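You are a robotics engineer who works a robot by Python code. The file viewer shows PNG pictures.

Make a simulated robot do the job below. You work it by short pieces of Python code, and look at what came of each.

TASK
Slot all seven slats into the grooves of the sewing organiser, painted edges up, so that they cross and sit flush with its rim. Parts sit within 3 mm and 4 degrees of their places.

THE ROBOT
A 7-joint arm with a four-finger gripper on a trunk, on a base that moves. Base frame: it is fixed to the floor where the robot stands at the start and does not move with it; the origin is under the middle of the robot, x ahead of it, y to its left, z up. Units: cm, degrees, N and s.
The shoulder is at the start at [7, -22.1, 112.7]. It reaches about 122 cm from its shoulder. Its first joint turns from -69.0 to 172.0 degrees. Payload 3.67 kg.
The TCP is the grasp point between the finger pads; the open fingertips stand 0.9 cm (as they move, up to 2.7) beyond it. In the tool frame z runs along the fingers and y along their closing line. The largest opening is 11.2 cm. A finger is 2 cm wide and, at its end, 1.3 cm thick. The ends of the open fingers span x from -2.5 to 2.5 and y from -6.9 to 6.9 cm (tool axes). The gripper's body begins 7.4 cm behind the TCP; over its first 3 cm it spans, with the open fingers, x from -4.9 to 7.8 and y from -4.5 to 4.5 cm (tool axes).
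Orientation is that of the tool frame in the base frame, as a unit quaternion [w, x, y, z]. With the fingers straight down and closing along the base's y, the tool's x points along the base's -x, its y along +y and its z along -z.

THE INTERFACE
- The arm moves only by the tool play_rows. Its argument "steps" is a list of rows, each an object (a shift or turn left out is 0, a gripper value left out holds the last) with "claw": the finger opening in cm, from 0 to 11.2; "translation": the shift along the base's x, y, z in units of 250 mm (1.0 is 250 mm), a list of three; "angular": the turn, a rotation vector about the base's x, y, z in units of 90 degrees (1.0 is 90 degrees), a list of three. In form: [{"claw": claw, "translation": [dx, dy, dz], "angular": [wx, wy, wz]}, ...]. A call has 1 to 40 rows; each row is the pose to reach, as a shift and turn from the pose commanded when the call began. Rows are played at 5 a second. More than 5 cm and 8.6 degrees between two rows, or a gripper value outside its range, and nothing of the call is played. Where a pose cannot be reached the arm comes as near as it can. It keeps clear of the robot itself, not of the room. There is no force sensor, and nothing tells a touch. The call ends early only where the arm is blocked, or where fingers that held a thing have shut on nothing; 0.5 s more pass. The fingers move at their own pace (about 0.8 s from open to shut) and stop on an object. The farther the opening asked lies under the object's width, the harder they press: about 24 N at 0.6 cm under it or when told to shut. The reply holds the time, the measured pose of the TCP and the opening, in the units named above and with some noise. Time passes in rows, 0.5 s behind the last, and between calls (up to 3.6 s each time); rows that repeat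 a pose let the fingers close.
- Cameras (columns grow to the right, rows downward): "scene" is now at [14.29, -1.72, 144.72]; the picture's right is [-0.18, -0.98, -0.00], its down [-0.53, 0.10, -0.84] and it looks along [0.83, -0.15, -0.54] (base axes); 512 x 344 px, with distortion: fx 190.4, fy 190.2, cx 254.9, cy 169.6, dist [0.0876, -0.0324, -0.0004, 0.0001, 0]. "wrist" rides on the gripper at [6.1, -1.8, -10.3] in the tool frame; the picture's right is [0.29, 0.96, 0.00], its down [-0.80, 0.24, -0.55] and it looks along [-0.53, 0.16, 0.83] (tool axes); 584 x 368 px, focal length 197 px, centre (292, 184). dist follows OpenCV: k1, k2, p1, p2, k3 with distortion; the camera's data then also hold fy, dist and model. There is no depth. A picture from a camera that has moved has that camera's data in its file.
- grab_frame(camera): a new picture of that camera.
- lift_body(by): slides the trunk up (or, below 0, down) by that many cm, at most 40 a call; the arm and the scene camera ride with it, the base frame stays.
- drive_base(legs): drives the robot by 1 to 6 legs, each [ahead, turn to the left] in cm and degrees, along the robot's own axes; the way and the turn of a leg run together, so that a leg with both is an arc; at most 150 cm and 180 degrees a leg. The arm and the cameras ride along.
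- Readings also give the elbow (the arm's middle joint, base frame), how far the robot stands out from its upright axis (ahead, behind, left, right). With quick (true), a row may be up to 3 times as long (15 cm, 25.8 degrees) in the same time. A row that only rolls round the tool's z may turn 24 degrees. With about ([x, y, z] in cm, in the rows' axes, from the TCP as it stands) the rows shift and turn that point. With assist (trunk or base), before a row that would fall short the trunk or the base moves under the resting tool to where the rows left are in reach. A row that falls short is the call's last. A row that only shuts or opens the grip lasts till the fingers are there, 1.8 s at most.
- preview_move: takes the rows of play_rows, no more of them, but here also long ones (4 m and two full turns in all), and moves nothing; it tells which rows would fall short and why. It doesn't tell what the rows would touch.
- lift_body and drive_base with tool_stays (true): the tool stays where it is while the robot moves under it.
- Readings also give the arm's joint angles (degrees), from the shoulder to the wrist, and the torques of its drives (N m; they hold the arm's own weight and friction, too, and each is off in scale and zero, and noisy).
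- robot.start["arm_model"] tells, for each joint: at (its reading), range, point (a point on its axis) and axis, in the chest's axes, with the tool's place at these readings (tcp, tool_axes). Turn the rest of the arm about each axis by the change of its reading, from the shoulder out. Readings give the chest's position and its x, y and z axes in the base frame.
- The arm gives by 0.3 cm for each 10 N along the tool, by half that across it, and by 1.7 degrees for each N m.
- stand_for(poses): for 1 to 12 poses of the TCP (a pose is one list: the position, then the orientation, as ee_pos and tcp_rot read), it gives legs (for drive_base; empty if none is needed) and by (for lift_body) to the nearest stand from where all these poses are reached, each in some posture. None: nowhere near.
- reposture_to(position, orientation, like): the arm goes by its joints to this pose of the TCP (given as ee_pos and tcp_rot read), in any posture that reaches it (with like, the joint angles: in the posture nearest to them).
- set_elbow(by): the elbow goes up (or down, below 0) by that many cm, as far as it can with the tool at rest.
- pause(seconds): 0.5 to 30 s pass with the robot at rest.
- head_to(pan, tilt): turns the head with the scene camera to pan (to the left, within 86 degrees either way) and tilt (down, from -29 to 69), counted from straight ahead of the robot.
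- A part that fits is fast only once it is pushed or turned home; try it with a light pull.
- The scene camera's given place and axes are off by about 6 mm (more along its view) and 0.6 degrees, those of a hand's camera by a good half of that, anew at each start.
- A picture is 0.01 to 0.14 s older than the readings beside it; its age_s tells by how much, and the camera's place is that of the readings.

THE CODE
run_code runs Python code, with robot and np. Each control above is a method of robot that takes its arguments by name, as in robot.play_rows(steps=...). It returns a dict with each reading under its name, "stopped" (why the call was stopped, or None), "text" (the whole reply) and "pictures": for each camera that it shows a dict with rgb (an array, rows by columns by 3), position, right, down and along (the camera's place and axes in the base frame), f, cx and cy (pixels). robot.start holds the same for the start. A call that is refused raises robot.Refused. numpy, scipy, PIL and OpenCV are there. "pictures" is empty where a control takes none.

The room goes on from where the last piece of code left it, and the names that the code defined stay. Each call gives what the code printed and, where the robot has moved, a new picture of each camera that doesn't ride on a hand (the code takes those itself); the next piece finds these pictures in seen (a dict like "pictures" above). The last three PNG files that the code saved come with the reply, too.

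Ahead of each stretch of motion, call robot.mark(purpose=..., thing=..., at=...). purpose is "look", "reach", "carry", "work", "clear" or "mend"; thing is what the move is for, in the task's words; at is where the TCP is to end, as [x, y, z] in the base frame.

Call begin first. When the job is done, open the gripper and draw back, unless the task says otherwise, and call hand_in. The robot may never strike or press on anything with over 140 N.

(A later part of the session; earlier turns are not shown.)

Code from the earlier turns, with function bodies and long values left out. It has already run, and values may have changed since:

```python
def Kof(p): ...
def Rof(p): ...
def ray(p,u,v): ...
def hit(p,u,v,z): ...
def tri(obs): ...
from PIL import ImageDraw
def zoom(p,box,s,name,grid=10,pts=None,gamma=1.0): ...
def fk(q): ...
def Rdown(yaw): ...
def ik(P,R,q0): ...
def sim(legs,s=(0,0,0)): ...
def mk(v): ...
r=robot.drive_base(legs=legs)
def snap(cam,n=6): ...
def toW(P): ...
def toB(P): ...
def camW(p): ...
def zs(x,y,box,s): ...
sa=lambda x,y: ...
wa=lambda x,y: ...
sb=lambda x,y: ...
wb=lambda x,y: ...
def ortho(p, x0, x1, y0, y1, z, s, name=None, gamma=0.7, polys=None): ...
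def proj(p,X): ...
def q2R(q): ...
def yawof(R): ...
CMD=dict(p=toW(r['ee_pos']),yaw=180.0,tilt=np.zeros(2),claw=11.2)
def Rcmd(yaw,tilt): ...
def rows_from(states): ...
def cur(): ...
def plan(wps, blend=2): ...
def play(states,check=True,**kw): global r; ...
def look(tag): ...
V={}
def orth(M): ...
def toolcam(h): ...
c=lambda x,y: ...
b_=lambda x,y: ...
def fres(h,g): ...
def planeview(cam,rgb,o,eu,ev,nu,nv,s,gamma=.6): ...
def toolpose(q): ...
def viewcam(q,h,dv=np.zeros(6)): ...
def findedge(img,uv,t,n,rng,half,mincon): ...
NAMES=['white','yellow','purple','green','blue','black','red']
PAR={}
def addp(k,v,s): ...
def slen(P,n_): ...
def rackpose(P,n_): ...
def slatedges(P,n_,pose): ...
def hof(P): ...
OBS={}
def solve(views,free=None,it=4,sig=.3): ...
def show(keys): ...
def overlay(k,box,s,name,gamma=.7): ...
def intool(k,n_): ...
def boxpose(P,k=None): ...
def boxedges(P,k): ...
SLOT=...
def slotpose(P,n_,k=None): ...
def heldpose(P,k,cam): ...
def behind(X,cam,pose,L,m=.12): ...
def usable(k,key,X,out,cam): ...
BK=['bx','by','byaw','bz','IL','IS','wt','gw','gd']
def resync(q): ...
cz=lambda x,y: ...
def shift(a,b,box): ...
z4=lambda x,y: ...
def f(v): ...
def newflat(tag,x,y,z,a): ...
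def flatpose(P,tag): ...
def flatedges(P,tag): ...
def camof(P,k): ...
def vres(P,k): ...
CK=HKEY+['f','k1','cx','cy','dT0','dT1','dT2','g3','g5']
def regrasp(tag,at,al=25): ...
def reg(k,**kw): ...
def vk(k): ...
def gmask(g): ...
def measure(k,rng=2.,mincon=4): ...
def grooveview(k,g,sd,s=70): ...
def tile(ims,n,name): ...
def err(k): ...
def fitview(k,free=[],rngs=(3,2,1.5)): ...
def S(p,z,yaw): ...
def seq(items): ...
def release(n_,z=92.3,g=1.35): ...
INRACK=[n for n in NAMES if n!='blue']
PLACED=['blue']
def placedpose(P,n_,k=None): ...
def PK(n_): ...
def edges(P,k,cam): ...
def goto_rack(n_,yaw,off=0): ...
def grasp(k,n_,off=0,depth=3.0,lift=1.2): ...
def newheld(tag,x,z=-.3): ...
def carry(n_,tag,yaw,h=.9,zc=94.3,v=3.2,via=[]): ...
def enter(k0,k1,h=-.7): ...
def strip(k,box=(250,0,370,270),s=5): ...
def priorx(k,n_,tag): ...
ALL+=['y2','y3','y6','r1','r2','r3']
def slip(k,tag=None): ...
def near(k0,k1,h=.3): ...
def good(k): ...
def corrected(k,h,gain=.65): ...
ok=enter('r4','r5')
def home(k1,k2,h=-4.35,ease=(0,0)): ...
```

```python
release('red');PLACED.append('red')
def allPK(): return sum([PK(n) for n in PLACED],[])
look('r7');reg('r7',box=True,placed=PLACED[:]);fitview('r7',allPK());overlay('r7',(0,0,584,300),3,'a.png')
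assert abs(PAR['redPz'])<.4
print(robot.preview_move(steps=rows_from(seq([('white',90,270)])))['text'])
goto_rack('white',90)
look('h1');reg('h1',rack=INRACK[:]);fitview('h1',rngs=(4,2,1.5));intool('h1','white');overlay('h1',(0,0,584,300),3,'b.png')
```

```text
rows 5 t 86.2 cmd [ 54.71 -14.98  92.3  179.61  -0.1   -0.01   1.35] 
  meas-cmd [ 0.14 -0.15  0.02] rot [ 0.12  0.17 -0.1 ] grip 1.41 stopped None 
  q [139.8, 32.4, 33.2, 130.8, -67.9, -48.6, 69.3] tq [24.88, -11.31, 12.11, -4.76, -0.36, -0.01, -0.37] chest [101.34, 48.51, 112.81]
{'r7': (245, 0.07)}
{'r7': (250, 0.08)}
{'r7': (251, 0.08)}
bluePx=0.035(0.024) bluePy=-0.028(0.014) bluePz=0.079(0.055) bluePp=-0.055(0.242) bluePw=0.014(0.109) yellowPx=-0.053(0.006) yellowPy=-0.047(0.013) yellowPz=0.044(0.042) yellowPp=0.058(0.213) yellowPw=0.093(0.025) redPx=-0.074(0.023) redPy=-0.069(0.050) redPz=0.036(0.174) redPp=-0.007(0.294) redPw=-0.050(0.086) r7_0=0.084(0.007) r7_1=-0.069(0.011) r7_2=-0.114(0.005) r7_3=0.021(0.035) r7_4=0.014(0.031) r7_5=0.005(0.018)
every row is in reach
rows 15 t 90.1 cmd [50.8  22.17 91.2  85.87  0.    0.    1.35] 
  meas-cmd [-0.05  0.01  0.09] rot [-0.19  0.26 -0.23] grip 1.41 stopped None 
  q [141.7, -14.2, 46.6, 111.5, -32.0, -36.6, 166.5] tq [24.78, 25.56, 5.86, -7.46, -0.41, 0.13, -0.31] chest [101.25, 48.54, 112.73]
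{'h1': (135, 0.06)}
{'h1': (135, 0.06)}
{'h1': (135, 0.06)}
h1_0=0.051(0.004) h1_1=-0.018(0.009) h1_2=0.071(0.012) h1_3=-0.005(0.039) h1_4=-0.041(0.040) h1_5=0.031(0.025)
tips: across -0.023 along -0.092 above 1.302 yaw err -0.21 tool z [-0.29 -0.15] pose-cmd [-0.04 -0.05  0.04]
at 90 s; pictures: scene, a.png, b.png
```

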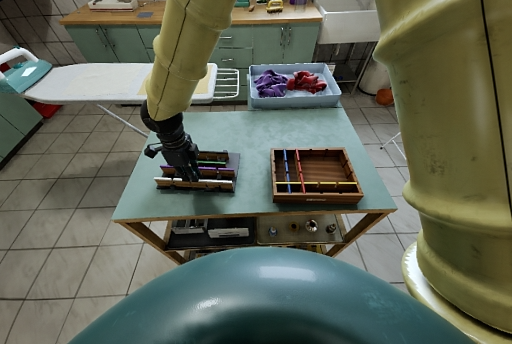

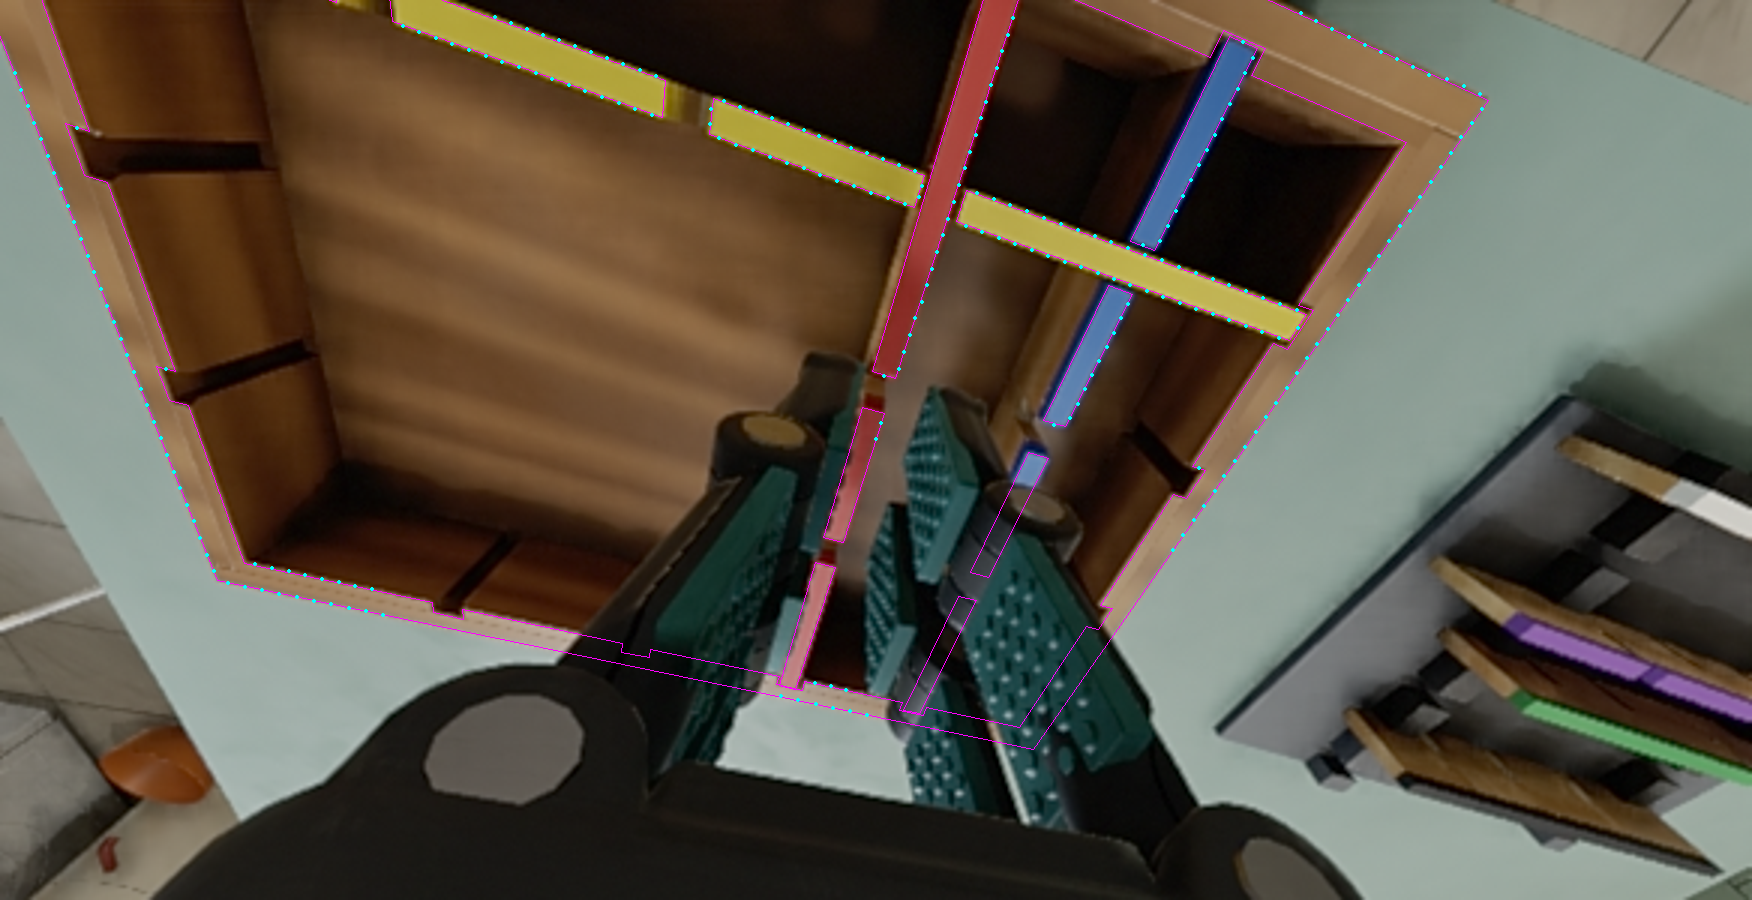

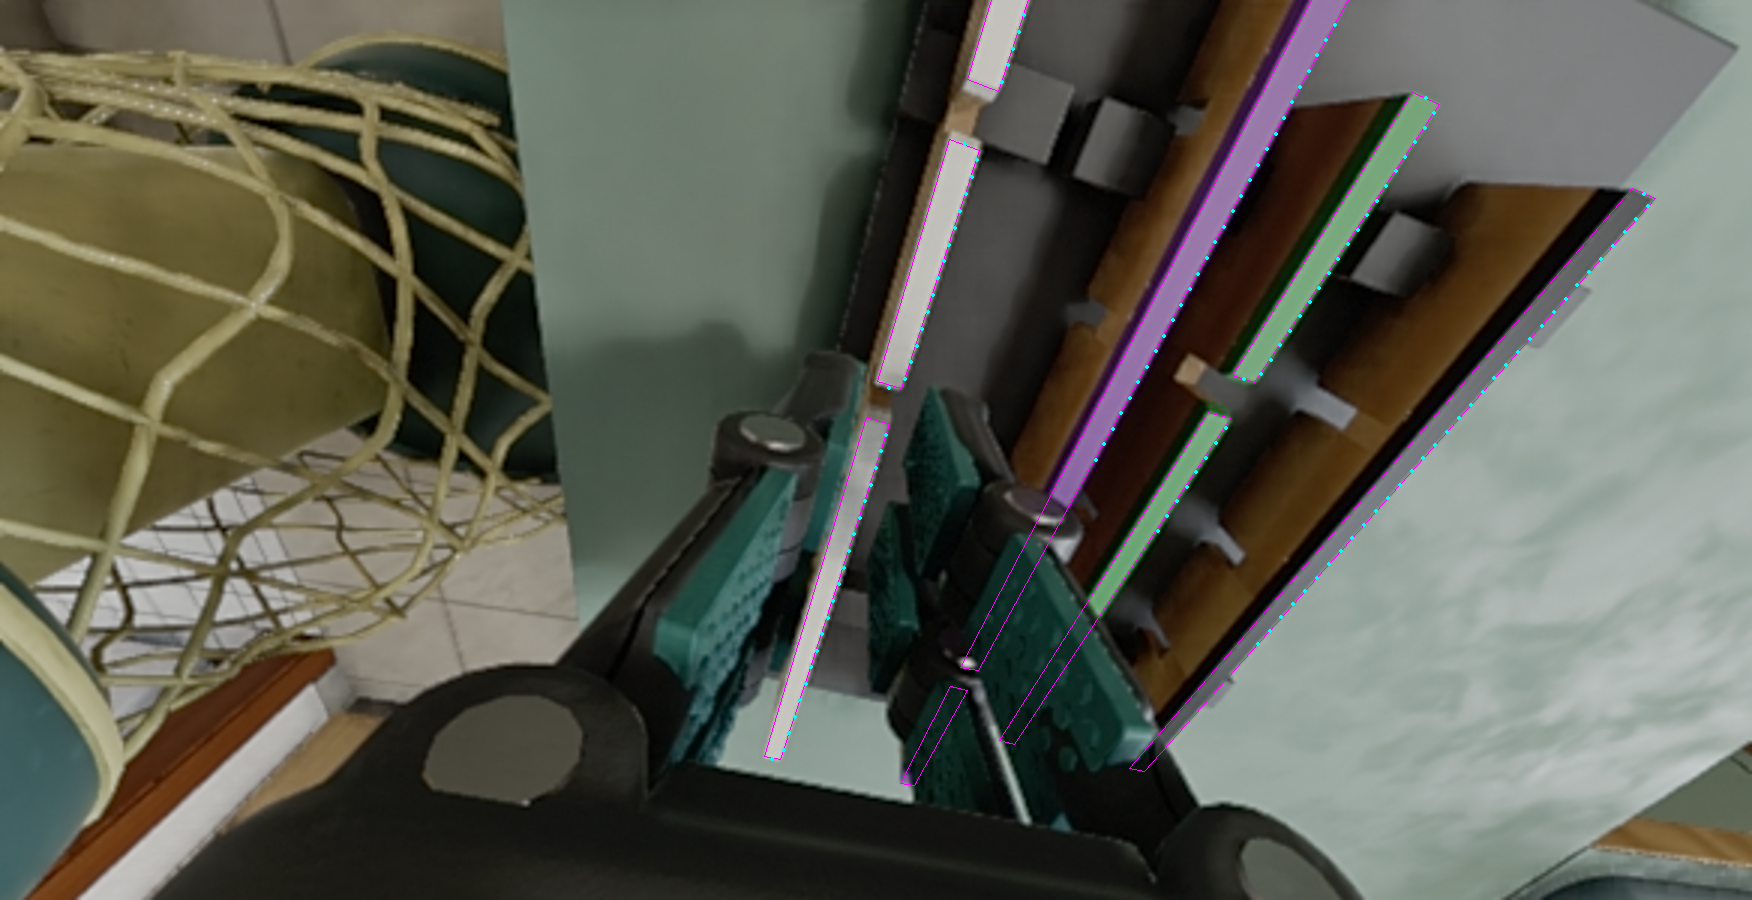

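```python
ims=[]
for k,n_,sd in(('h1','black',-1),('h1','purple',-1),('r1','green',1),('r1','white',1)):
    cam=camof(PAR,k);c_,ex,ey=rackpose(PAR,n_);im=planeview(cam,V[k]['rgb'],c_+ex*.3*sd+ey*14+[0,0,.5],-ey,[0,0,-1],28,6,45);d=ImageDraw.Draw(im)
    for g in(['S1','S2','S3','S4'] if n_ in NAMES[:3] else ['La','Lb','Lc']):
        x=(14-PAR[g]*(-1 if n_=='white' else 1))*45;d.line([(x,0),(x,270)],fill=(255,0,255))
    ims.append(im)
tile(ims,1,'b.png')
def grasp(k,n_,off=0,depth=3.0,lift=1.2):
    intool(k,n_);cam=camof(PAR,k);c_,ex,ey=rackpose(PAR,n_)
    tip=cam['P']+cam['R']@np.array([0,0,2.7]);T=c_+off*ey-[0,0,depth]
    ya=(yawof(cam['R'])-np.degrees(np.arctan2(ey[1],ey[0]))+90)%180-90
    d=T-tip;st=plan([dict(d=[d[0]*.7,d[1]*.7,-1],yaw=CMD['yaw']-.5*ya,n=1),dict(d=[0,0,d[2]+1],v=1.6)],blend=1)
    b=st[-1].copy();b[6]=0;c1=b.copy();c1[2]+=lift*.35;c2=b.copy();c2[2]+=lift
    play(np.vstack([st,b,c1,c2]))
def newheld(tag,x,z=-.3):
    addp(tag+'x',x,.15);addp(tag+'y',0,.02);addp(tag+'z',z,.12);addp(tag+'p',0,.3);addp(tag+'w',0.08,.06)
    return [tag+c for c in 'xyzpw']
grasp('h1','white');INRACK.remove('white')
look('h2');HK=newheld('Hw',0);reg('h2',rack=INRACK[:],held=('white',1,'Hw'));fitview('h2',HK);slip('h2');priorx('h2','white','Hw');overlay('h2',(150,0,584,280),4,'a.png')
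```

```text
tips: across -0.023 along -0.092 above 1.302 yaw err -0.21 tool z [-0.29 -0.15] pose-cmd [-0.04 -0.05  0.04]
rows 8 t 92.7 cmd [50.84 22.21 88.1  85.97  0.    0.    0.  ] 
  meas-cmd [-0.17 -0.08 -0.11] rot [-0.08  0.24  0.23] grip 0.62 stopped None 
  q [138.3, -15.1, 46.0, 111.4, -36.8, -34.7, 170.0] tq [25.47, 24.44, 6.71, -7.44, -0.41, 0.09, -0.3] chest [101.38, 48.53, 112.75]
{'h2': (117, 0.08)}
{'h2': (147, 0.08)}
{'h2': (147, 0.07)}
Hwx=0.067(0.006) Hwy=-0.034(0.007) Hwz=-0.281(0.033) Hwp=0.061(0.241) Hww=0.081(0.045) h2_0=0.232(0.010) h2_1=-0.075(0.009) h2_2=-0.097(0.017) h2_3=0.076(0.038) h2_4=0.017(0.045) h2_5=-0.103(0.037)
held residual px: ends [-1.11  0.01 -0.05  0.07  0.08] sides n 26 rms 0.05
x from rack 0.02 seen 0.067
at 93 s; pictures: scene, b.png, a.png
```

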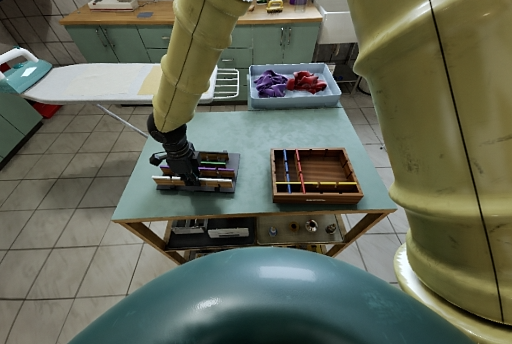

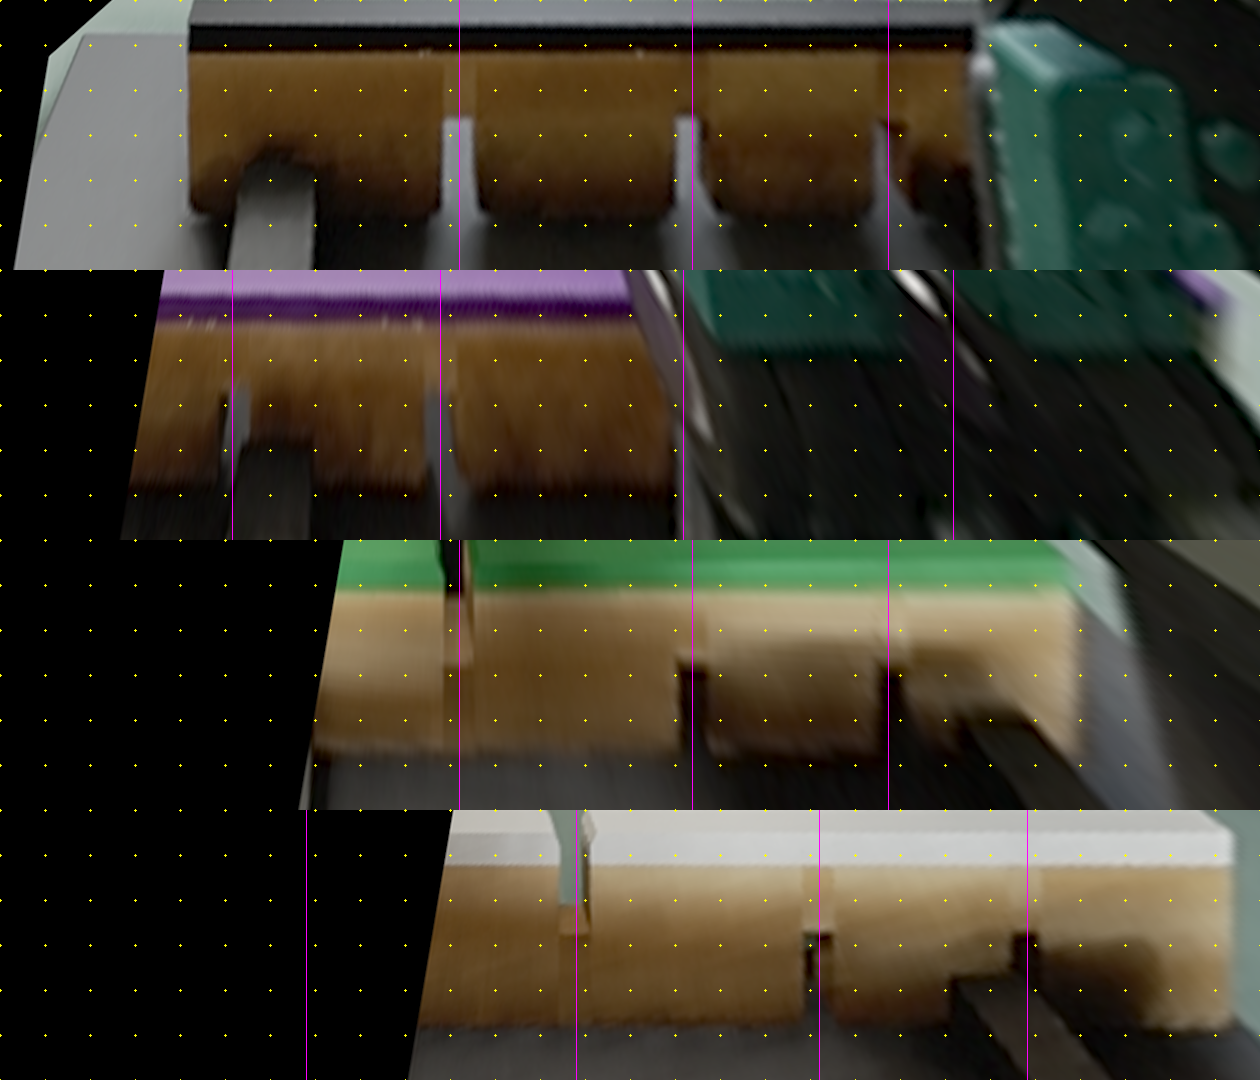

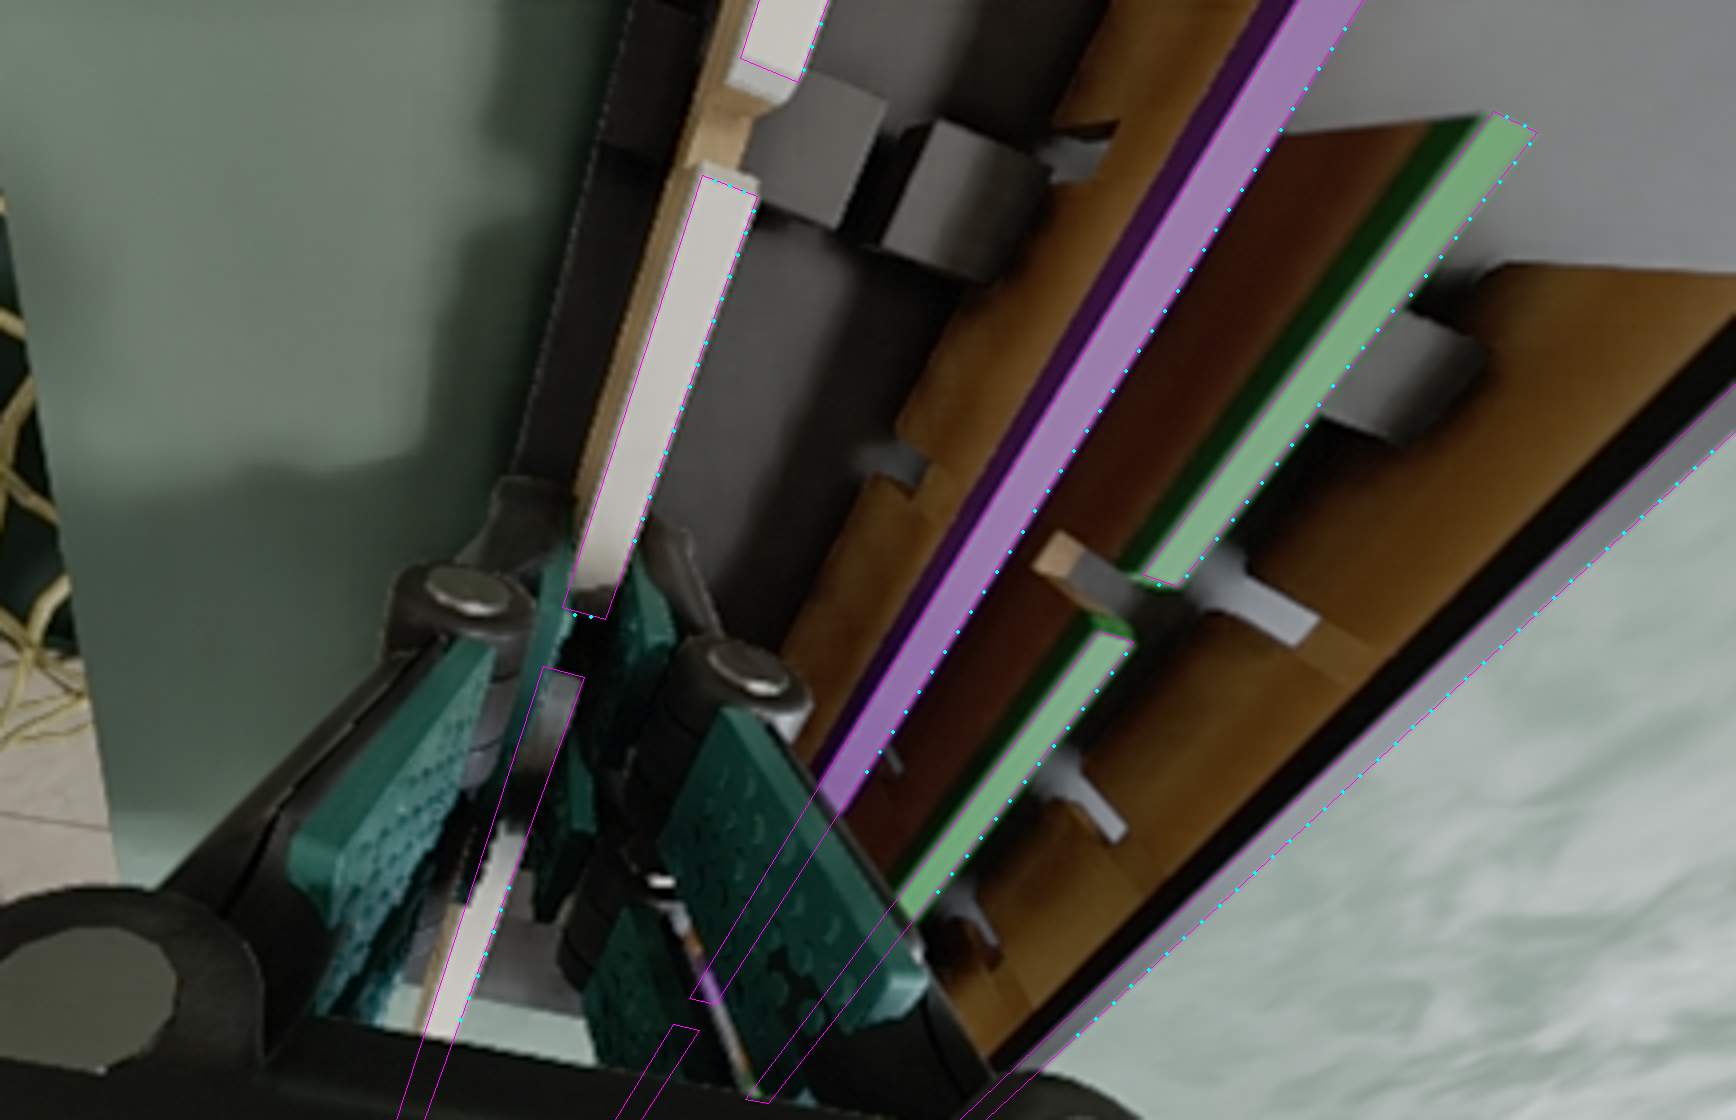

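```python
carry('white','Hw',270,zc=95,h=.8)
look('h3');reg('h3',box=True,placed=PLACED[:],held=('white',1,'Hw'));fitview('h3')
ALL+=['h1','h2','h3'];solve(ALL,sig=.3,it=2);show(CK+BK+HK+allPK());err('h3');slip('h3');overlay('h3',(0,0,584,300),3,'a.png')
```

```text
rows 30 t 99.8 cmd [ 53.25 -19.18  92.53 269.56   0.     0.     0.  ] 
  meas-cmd [ 0.02 -0.15  0.1 ] rot [ 0.1  -0.13 -0.24] grip 0.62 stopped None 
  q [129.7, 49.7, 46.7, 133.3, -78.5, -65.7, -17.8] tq [23.53, -16.83, 14.95, -2.98, -0.48, 0.19, -0.36] chest [101.24, 48.57, 112.72]
{'h3': (189, 0.18)}
{'h3': (190, 0.17)}
{'h3': (190, 0.16)}
h3_0=0.003(0.008) h3_1=-0.064(0.009) h3_2=0.018(0.005) h3_3=-0.032(0.031) h3_4=-0.142(0.039) h3_5=0.103(0.022)
{'w1': (191, 0.1), 'b1': (172, 0.11), 'b2': (183, 0.1), 'b3': (206, 0.09), 'b4': (244, 0.13), 'fing': (22, 0.19), 'b5': (229, 0.1), 'b10': (180, 0.12), 'b6': (196, 0.1), 'b11': (153, 0.11), 'b14': (136, 0.1), 'y1': (168, 0.07), 'y2': (205, 0.07), 'y3': (187, 0.08), 'y6': (172, 0.09), 'r1': (148, 0.11), 'r2': (147, 0.13), 'r3': (269, 0.09), 'h1': (135, 0.06), 'h2': (147, 0.08), 'h3': (190, 0.1)}
h0=0.002(0.021) h1=0.341(0.014) h2=0.061(0.063) h3=0.238(0.026) h4=-0.393(0.060) h5=-0.086(0.035) f=197.192(0.302) k1=-0.000(0.000) cx=291.713(0.132) cy=183.416(0.255) dT0=0.030(0.046) dT1=-0.039(0.027) dT2=0.009(0.069) g3=2.703(0.097) g5=0.152(0.035) bx=54.666(0.020) by=-19.247(0.022) byaw=-0.436(0.035) bz=87.666(0.064) IL=26.031(0.028) IS=19.028(0.021) wt=1.033(0.004) gw=0.947(0.014) gd=0.427(0.005) Hwx=0.054(0.015) Hwy=-0.017(0.011) Hwz=-0.285(0.066) Hwp=0.043(0.243) Hww=0.082(0.046) bluePx=0.009(0.028) bluePy=0.015(0.011) bluePz=0.001(0.017) bluePp=-0.126(0.091) bluePw=0.073(0.038) yellowPx=-0.050(0.011) yellowPy=0.009(0.012) yellowPz=-0.021(0.019) yellowPp=0.141(0.112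) yellowPw=0.036(0.026) redPx=-0.042(0.034) redPy=-0.112(0.028) redPz=-0.024(0.061) redPp=-0.105(0.239) redPw=0.060(0.133)
white bottom edge off slot: dx -0.074 dy -0.155 height 0.808 yaw -0.12 | tool tilt [0.1  0.05] slat tilt [0.05 0.05] pose-cmd [-0.05 -0.16  0.01]
held residual px: ends [-0.07 -0.03 -0.09] sides n 26 rms 0.08
at 100 s; pictures: scene, a.png
```

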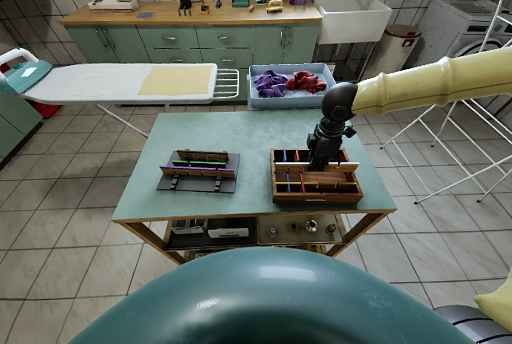

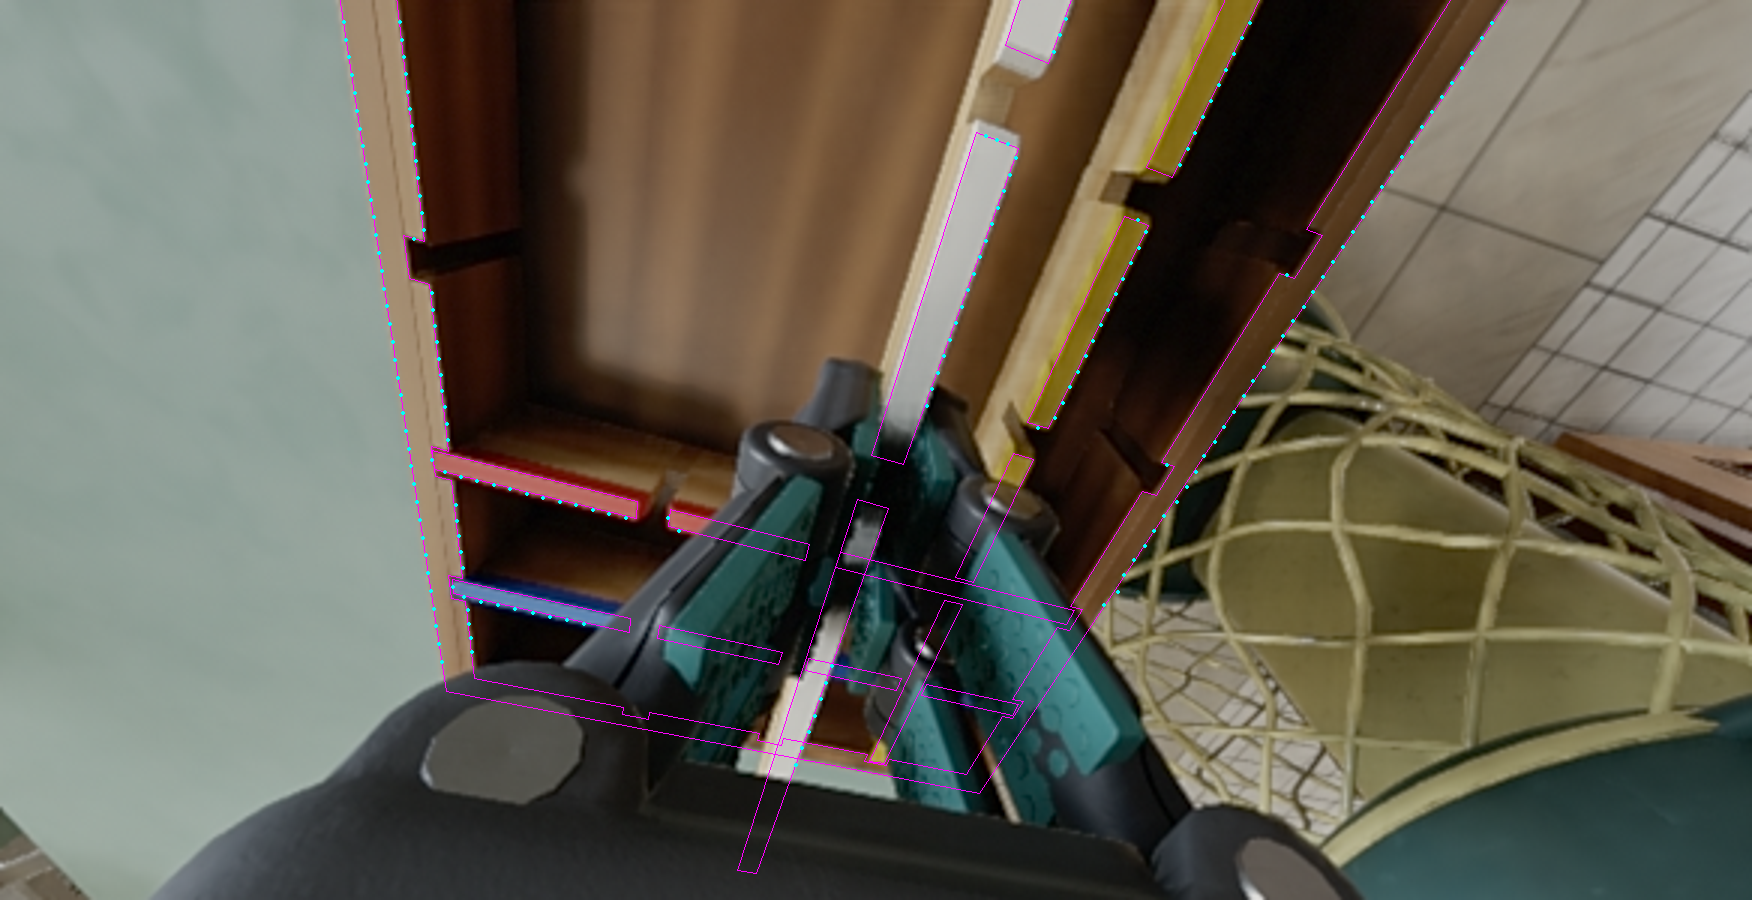

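```python
near('h3','h4')
if good('h4'):
    ok=enter('h4','h5');print(ok);overlay('h5',(0,0,584,300),3,'a.png')
    if ok and abs(r['joint torques'][5])<.8: print(home('h5','h6'));overlay('h6',(0,0,584,300),3,'b.png')
```

```text
white bottom edge off slot: dx -0.074 dy -0.155 height 0.808 yaw -0.12 | tool tilt [0.1  0.05] slat tilt [0.05 0.05] pose-cmd [-0.05 -0.16  0.01]
rows 3 t 100.8 cmd [ 53.3  -19.07  92.02 269.63   0.     0.     0.  ] 
  meas-cmd [-0.06  0.   -0.03] rot [ 0.1  -0.13 -0.31] grip 0.62 stopped None 
  q [129.2, 49.2, 46.5, 133.3, -78.9, -65.2, -17.4] tq [23.85, -17.35, 15.32, -3.05, -0.38, 0.24, -0.24] chest [101.24, 48.57, 112.72]
{'h4': (189, 0.1)}
{'h4': (189, 0.1)}
{'h4': (189, 0.1)}
h4_0=0.097(0.007) h4_1=-0.102(0.008) h4_2=0.039(0.004) h4_3=-0.077(0.030) h4_4=-0.027(0.037) h4_5=0.099(0.021)
white bottom edge off slot: dx 0.010 dy 0.061 height 0.301 yaw -0.12 | tool tilt [0.09 0.09] slat tilt [0.05 0.09] pose-cmd [-0.01 -0.05  0.01]
white bottom edge off slot: dx 0.010 dy 0.061 height 0.301 yaw -0.12 | tool tilt [0.09 0.09] slat tilt [0.05 0.09] pose-cmd [-0.01 -0.05  0.01]
rows 5 t 102.2 cmd [ 53.3  -19.12  91.02 269.71   0.     0.     0.  ] 
  meas-cmd [ 0.11 -0.22 -0.02] rot [ 0.08 -0.24 -0.27] grip 0.62 stopped None 
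  q [128.6, 49.0, 45.8, 133.4, -80.3, -64.2, -16.9] tq [23.63, -16.03, 14.38, -1.76, -0.09, -0.08, -0.28] chest [101.26, 48.56, 112.72]
{'h5': (192, 0.1)}
{'h5': (192, 0.09)}
{'h5': (192, 0.09)}
h5_0=0.148(0.006) h5_1=0.037(0.008) h5_2=0.082(0.004) h5_3=-0.031(0.028) h5_4=0.032(0.035) h5_5=0.043(0.020)
white bottom edge off slot: dx -0.010 dy -0.006 height -0.699 yaw -0.03 | tool tilt [ 0.11 -0.14] slat tilt [ 0.06 -0.14] pose-cmd [-0.04 -0.08  0.01]
held residual px: ends [-0.9  -0.12 -0.05 -0.09] sides n 26 rms 0.1
True
white bottom edge off slot: dx -0.010 dy -0.006 height -0.699 yaw -0.03 | tool tilt [ 0.11 -0.14] slat tilt [ 0.06 -0.14] pose-cmd [-0.04 -0.08  0.01]
rows 7 t 103.7 cmd [ 53.3  -19.12  87.37 269.71   0.     0.     0.  ] 
  meas-cmd [ 0.02 -0.11  0.01] rot [ 0.13  0.1  -0.27] grip 0.62 stopped None 
  q [125.4, 48.2, 44.2, 133.2, -84.2, -61.8, -15.3] tq [24.26, -15.26, 13.6, -1.7, -0.48, -0.7, -0.18] chest [101.31, 48.68, 112.72]
{'h6': (211, 0.12)}
{'h6': (211, 0.12)}
{'h6': (211, 0.12)}
h6_0=-0.089(0.004) h6_1=0.033(0.005) h6_2=-0.009(0.002) h6_3=-0.106(0.020) h6_4=0.154(0.024) h6_5=0.077(0.017)
white bottom edge off slot: dx -0.007 dy -0.040 height -4.367 yaw -0.03 | tool tilt [0.01 0.13] slat tilt [-0.03  0.14] pose-cmd [-0.02 -0.1  -0.  ]
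held residual px: ends [-0.94 -0.17 -0.08 -0.13] sides n 26 rms 0.41
True
at 104 s; pictures: scene, a.png, b.png
```

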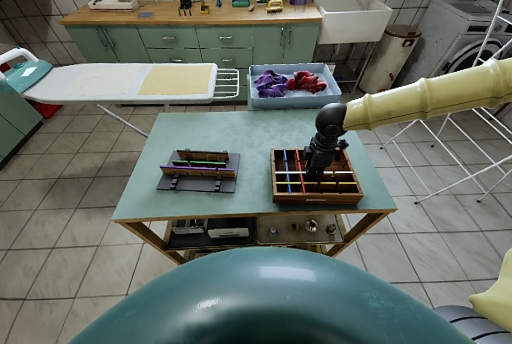

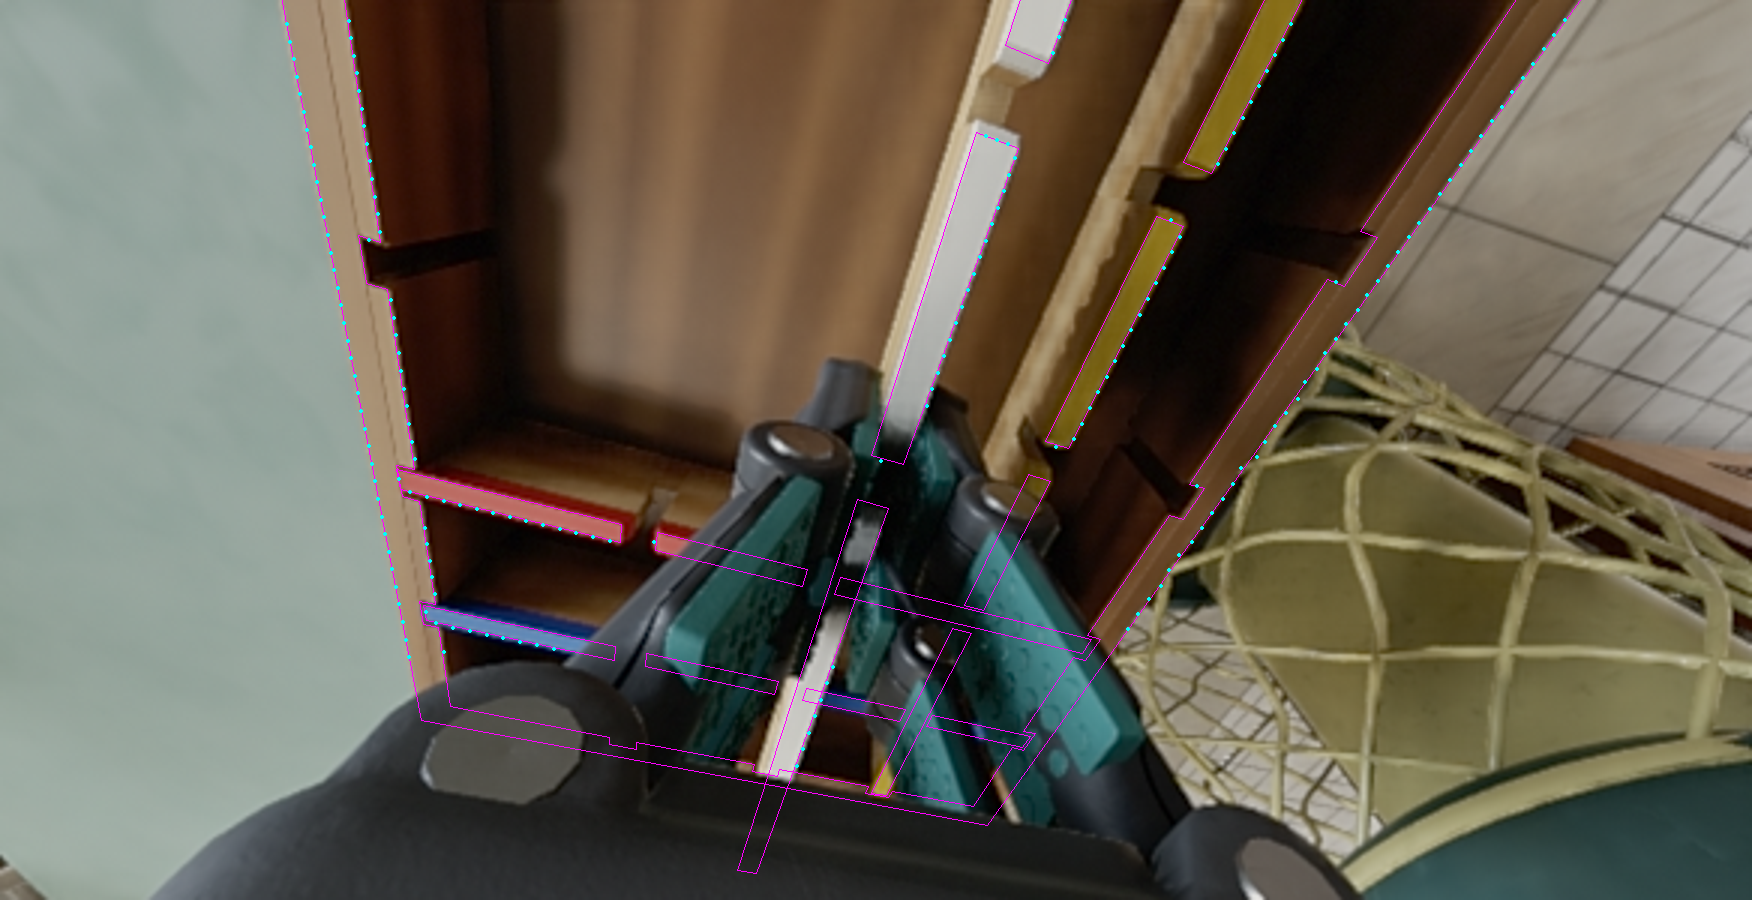

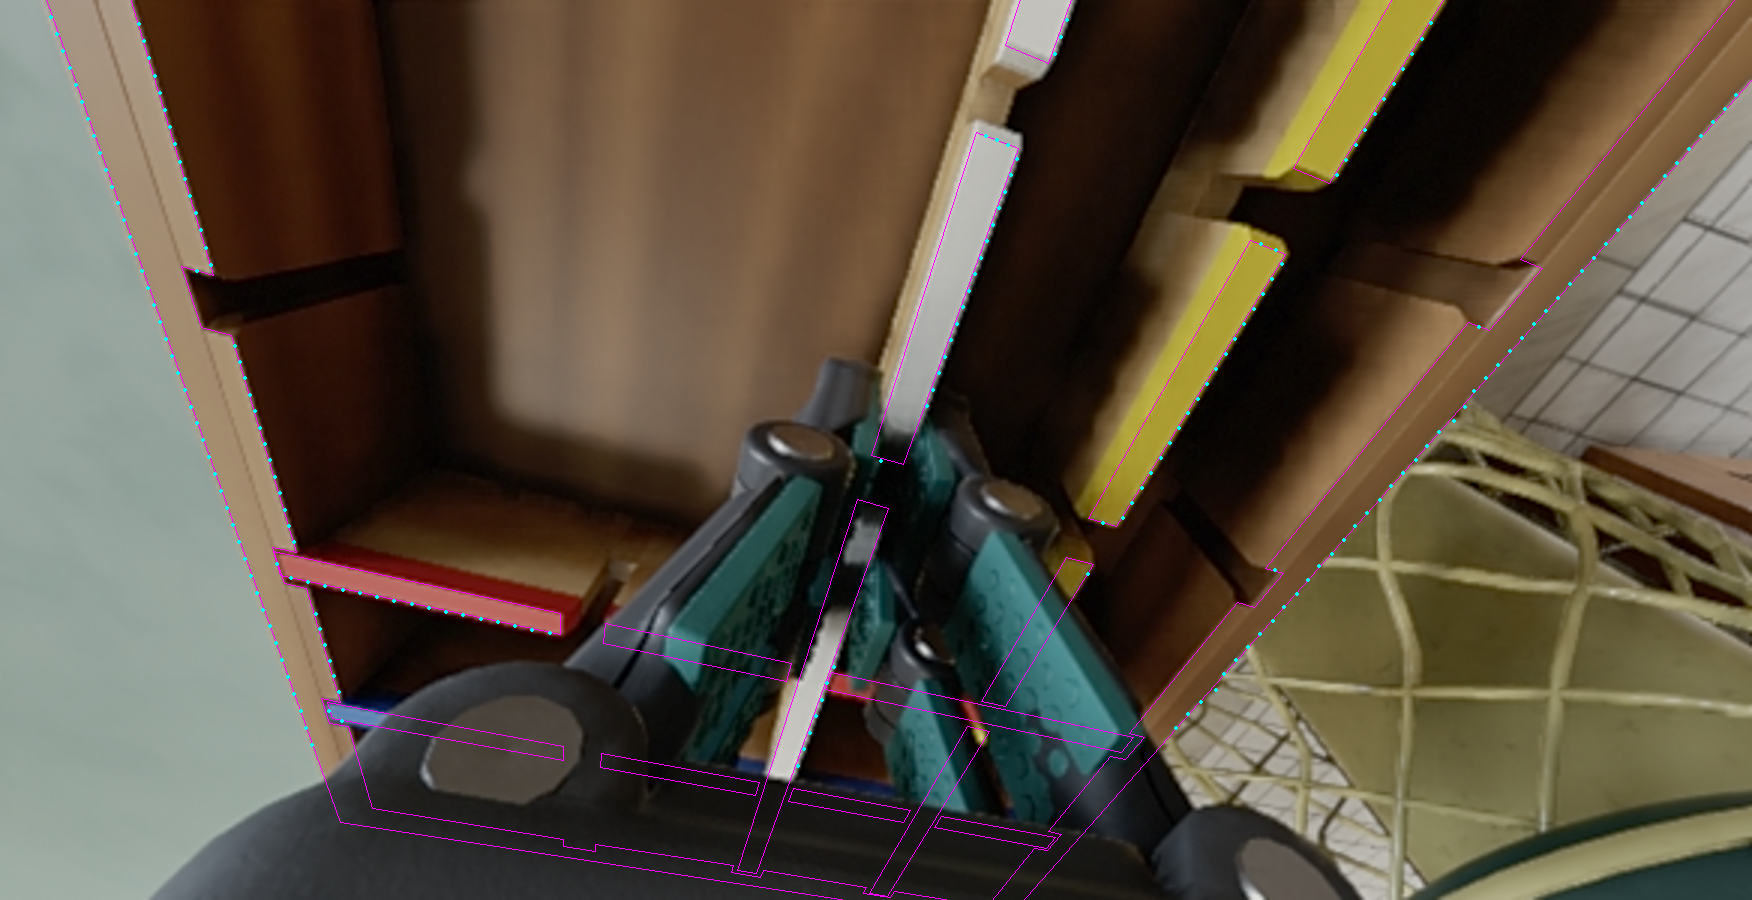

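```python
release('white');PLACED.append('white')
look('h7');reg('h7',box=True,placed=PLACED[:]);fitview('h7',PK('white'));overlay('h7',(0,0,584,300),3,'a.png')
assert abs(PAR['whitePz'])<.4
goto_rack('green',270,1.9)
look('g1');reg('g1',rack=INRACK[:]);fitview('g1',rngs=(4,2,1.5));a=intool('g1','green')
assert abs(a)<.25
grasp('g1','green',1.9);INRACK.remove('green')
look('g2');HK=newheld('Hg',1.9);reg('g2',rack=INRACK[:],held=('green',-1,'Hg'));fitview('g2',HK);slip('g2');priorx('g2','green','Hg');overlay('g2',(100,0,534,280),4,'b.png')
```

```text
rows 5 t 105.5 cmd [ 53.3  -19.12  92.3  269.71   0.     0.     1.35] 
  meas-cmd [ 0.04 -0.17  0.06] rot [ 0.23 -0.03 -0.38] grip 1.39 stopped None 
  q [129.8, 49.5, 46.4, 133.4, -78.5, -65.3, -17.7] tq [23.41, -17.21, 14.41, -3.36, -0.41, 0.01, -0.36] chest [101.29, 48.69, 112.75]
{'h7': (163, 0.08)}
{'h7': (164, 0.08)}
{'h7': (164, 0.08)}
whitePx=0.046(0.010) whitePy=0.032(0.015) whitePz=0.049(0.054) whitePp=0.102(0.217) whitePw=-0.064(0.061) h7_0=0.100(0.007) h7_1=-0.078(0.009) h7_2=0.037(0.004) h7_3=0.017(0.030) h7_4=0.060(0.036) h7_5=0.073(0.025)
rows 14 t 108.7 cmd [ 59.    23.51  91.2  265.9    0.     0.     1.35] 
  meas-cmd [ 0.18  0.11 -0.04] rot [ 0.02  0.11 -0.26] grip 1.39 stopped None 
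  q [116.6, 0.6, 63.7, 101.0, -65.4, -62.0, 2.0] tq [32.3, 10.97, 16.74, -5.32, -0.4, 0.19, -0.29] chest [101.32, 48.44, 112.69]
{'g1': (83, 0.13)}
{'g1': (82, 0.12)}
{'g1': (82, 0.12)}
g1_0=0.126(0.005) g1_1=0.064(0.013) g1_2=-0.021(0.010) g1_3=-0.015(0.047) g1_4=0.001(0.049) g1_5=-0.114(0.032)
tips: across 0.139 along 1.956 above 1.208 yaw err -0.24 tool z [-0.13 -0.11] pose-cmd [ 0.19  0.02 -0.05]
tips: across 0.139 along 1.956 above 1.208 yaw err -0.24 tool z [-0.13 -0.11] pose-cmd [ 0.19  0.02 -0.05]
rows 7 t 111.0 cmd [ 58.87  23.5   88.2  266.02   0.     0.     0.  ] 
  meas-cmd [ 0.15 -0.01 -0.11] rot [ 0.02  0.11 -0.38] grip 0.6 stopped None 
  q [114.9, -0.2, 62.0, 101.0, -67.4, -60.1, 3.0] tq [32.29, 9.19, 16.18, -5.16, -0.41, -0.01, -0.31] chest [101.28, 48.46, 112.75]
{'g2': (88, 0.11)}
{'g2': (92, 0.1)}
{'g2': (92, 0.11)}
Hgx=1.900(0.150) Hgy=-0.018(0.015) Hgz=-0.187(0.083) Hgp=-0.160(0.242) Hgw=0.044(0.045) g2_0=0.220(0.004) g2_1=0.062(0.006) g2_2=-0.023(0.007) g2_3=0.029(0.047) g2_4=-0.009(0.050) g2_5=-0.102(0.035)
held residual px: ends [] sides n 30 rms 0.08
x from rack 1.887 seen 1.9
at 111 s; pictures: scene, a.png, b.png
```

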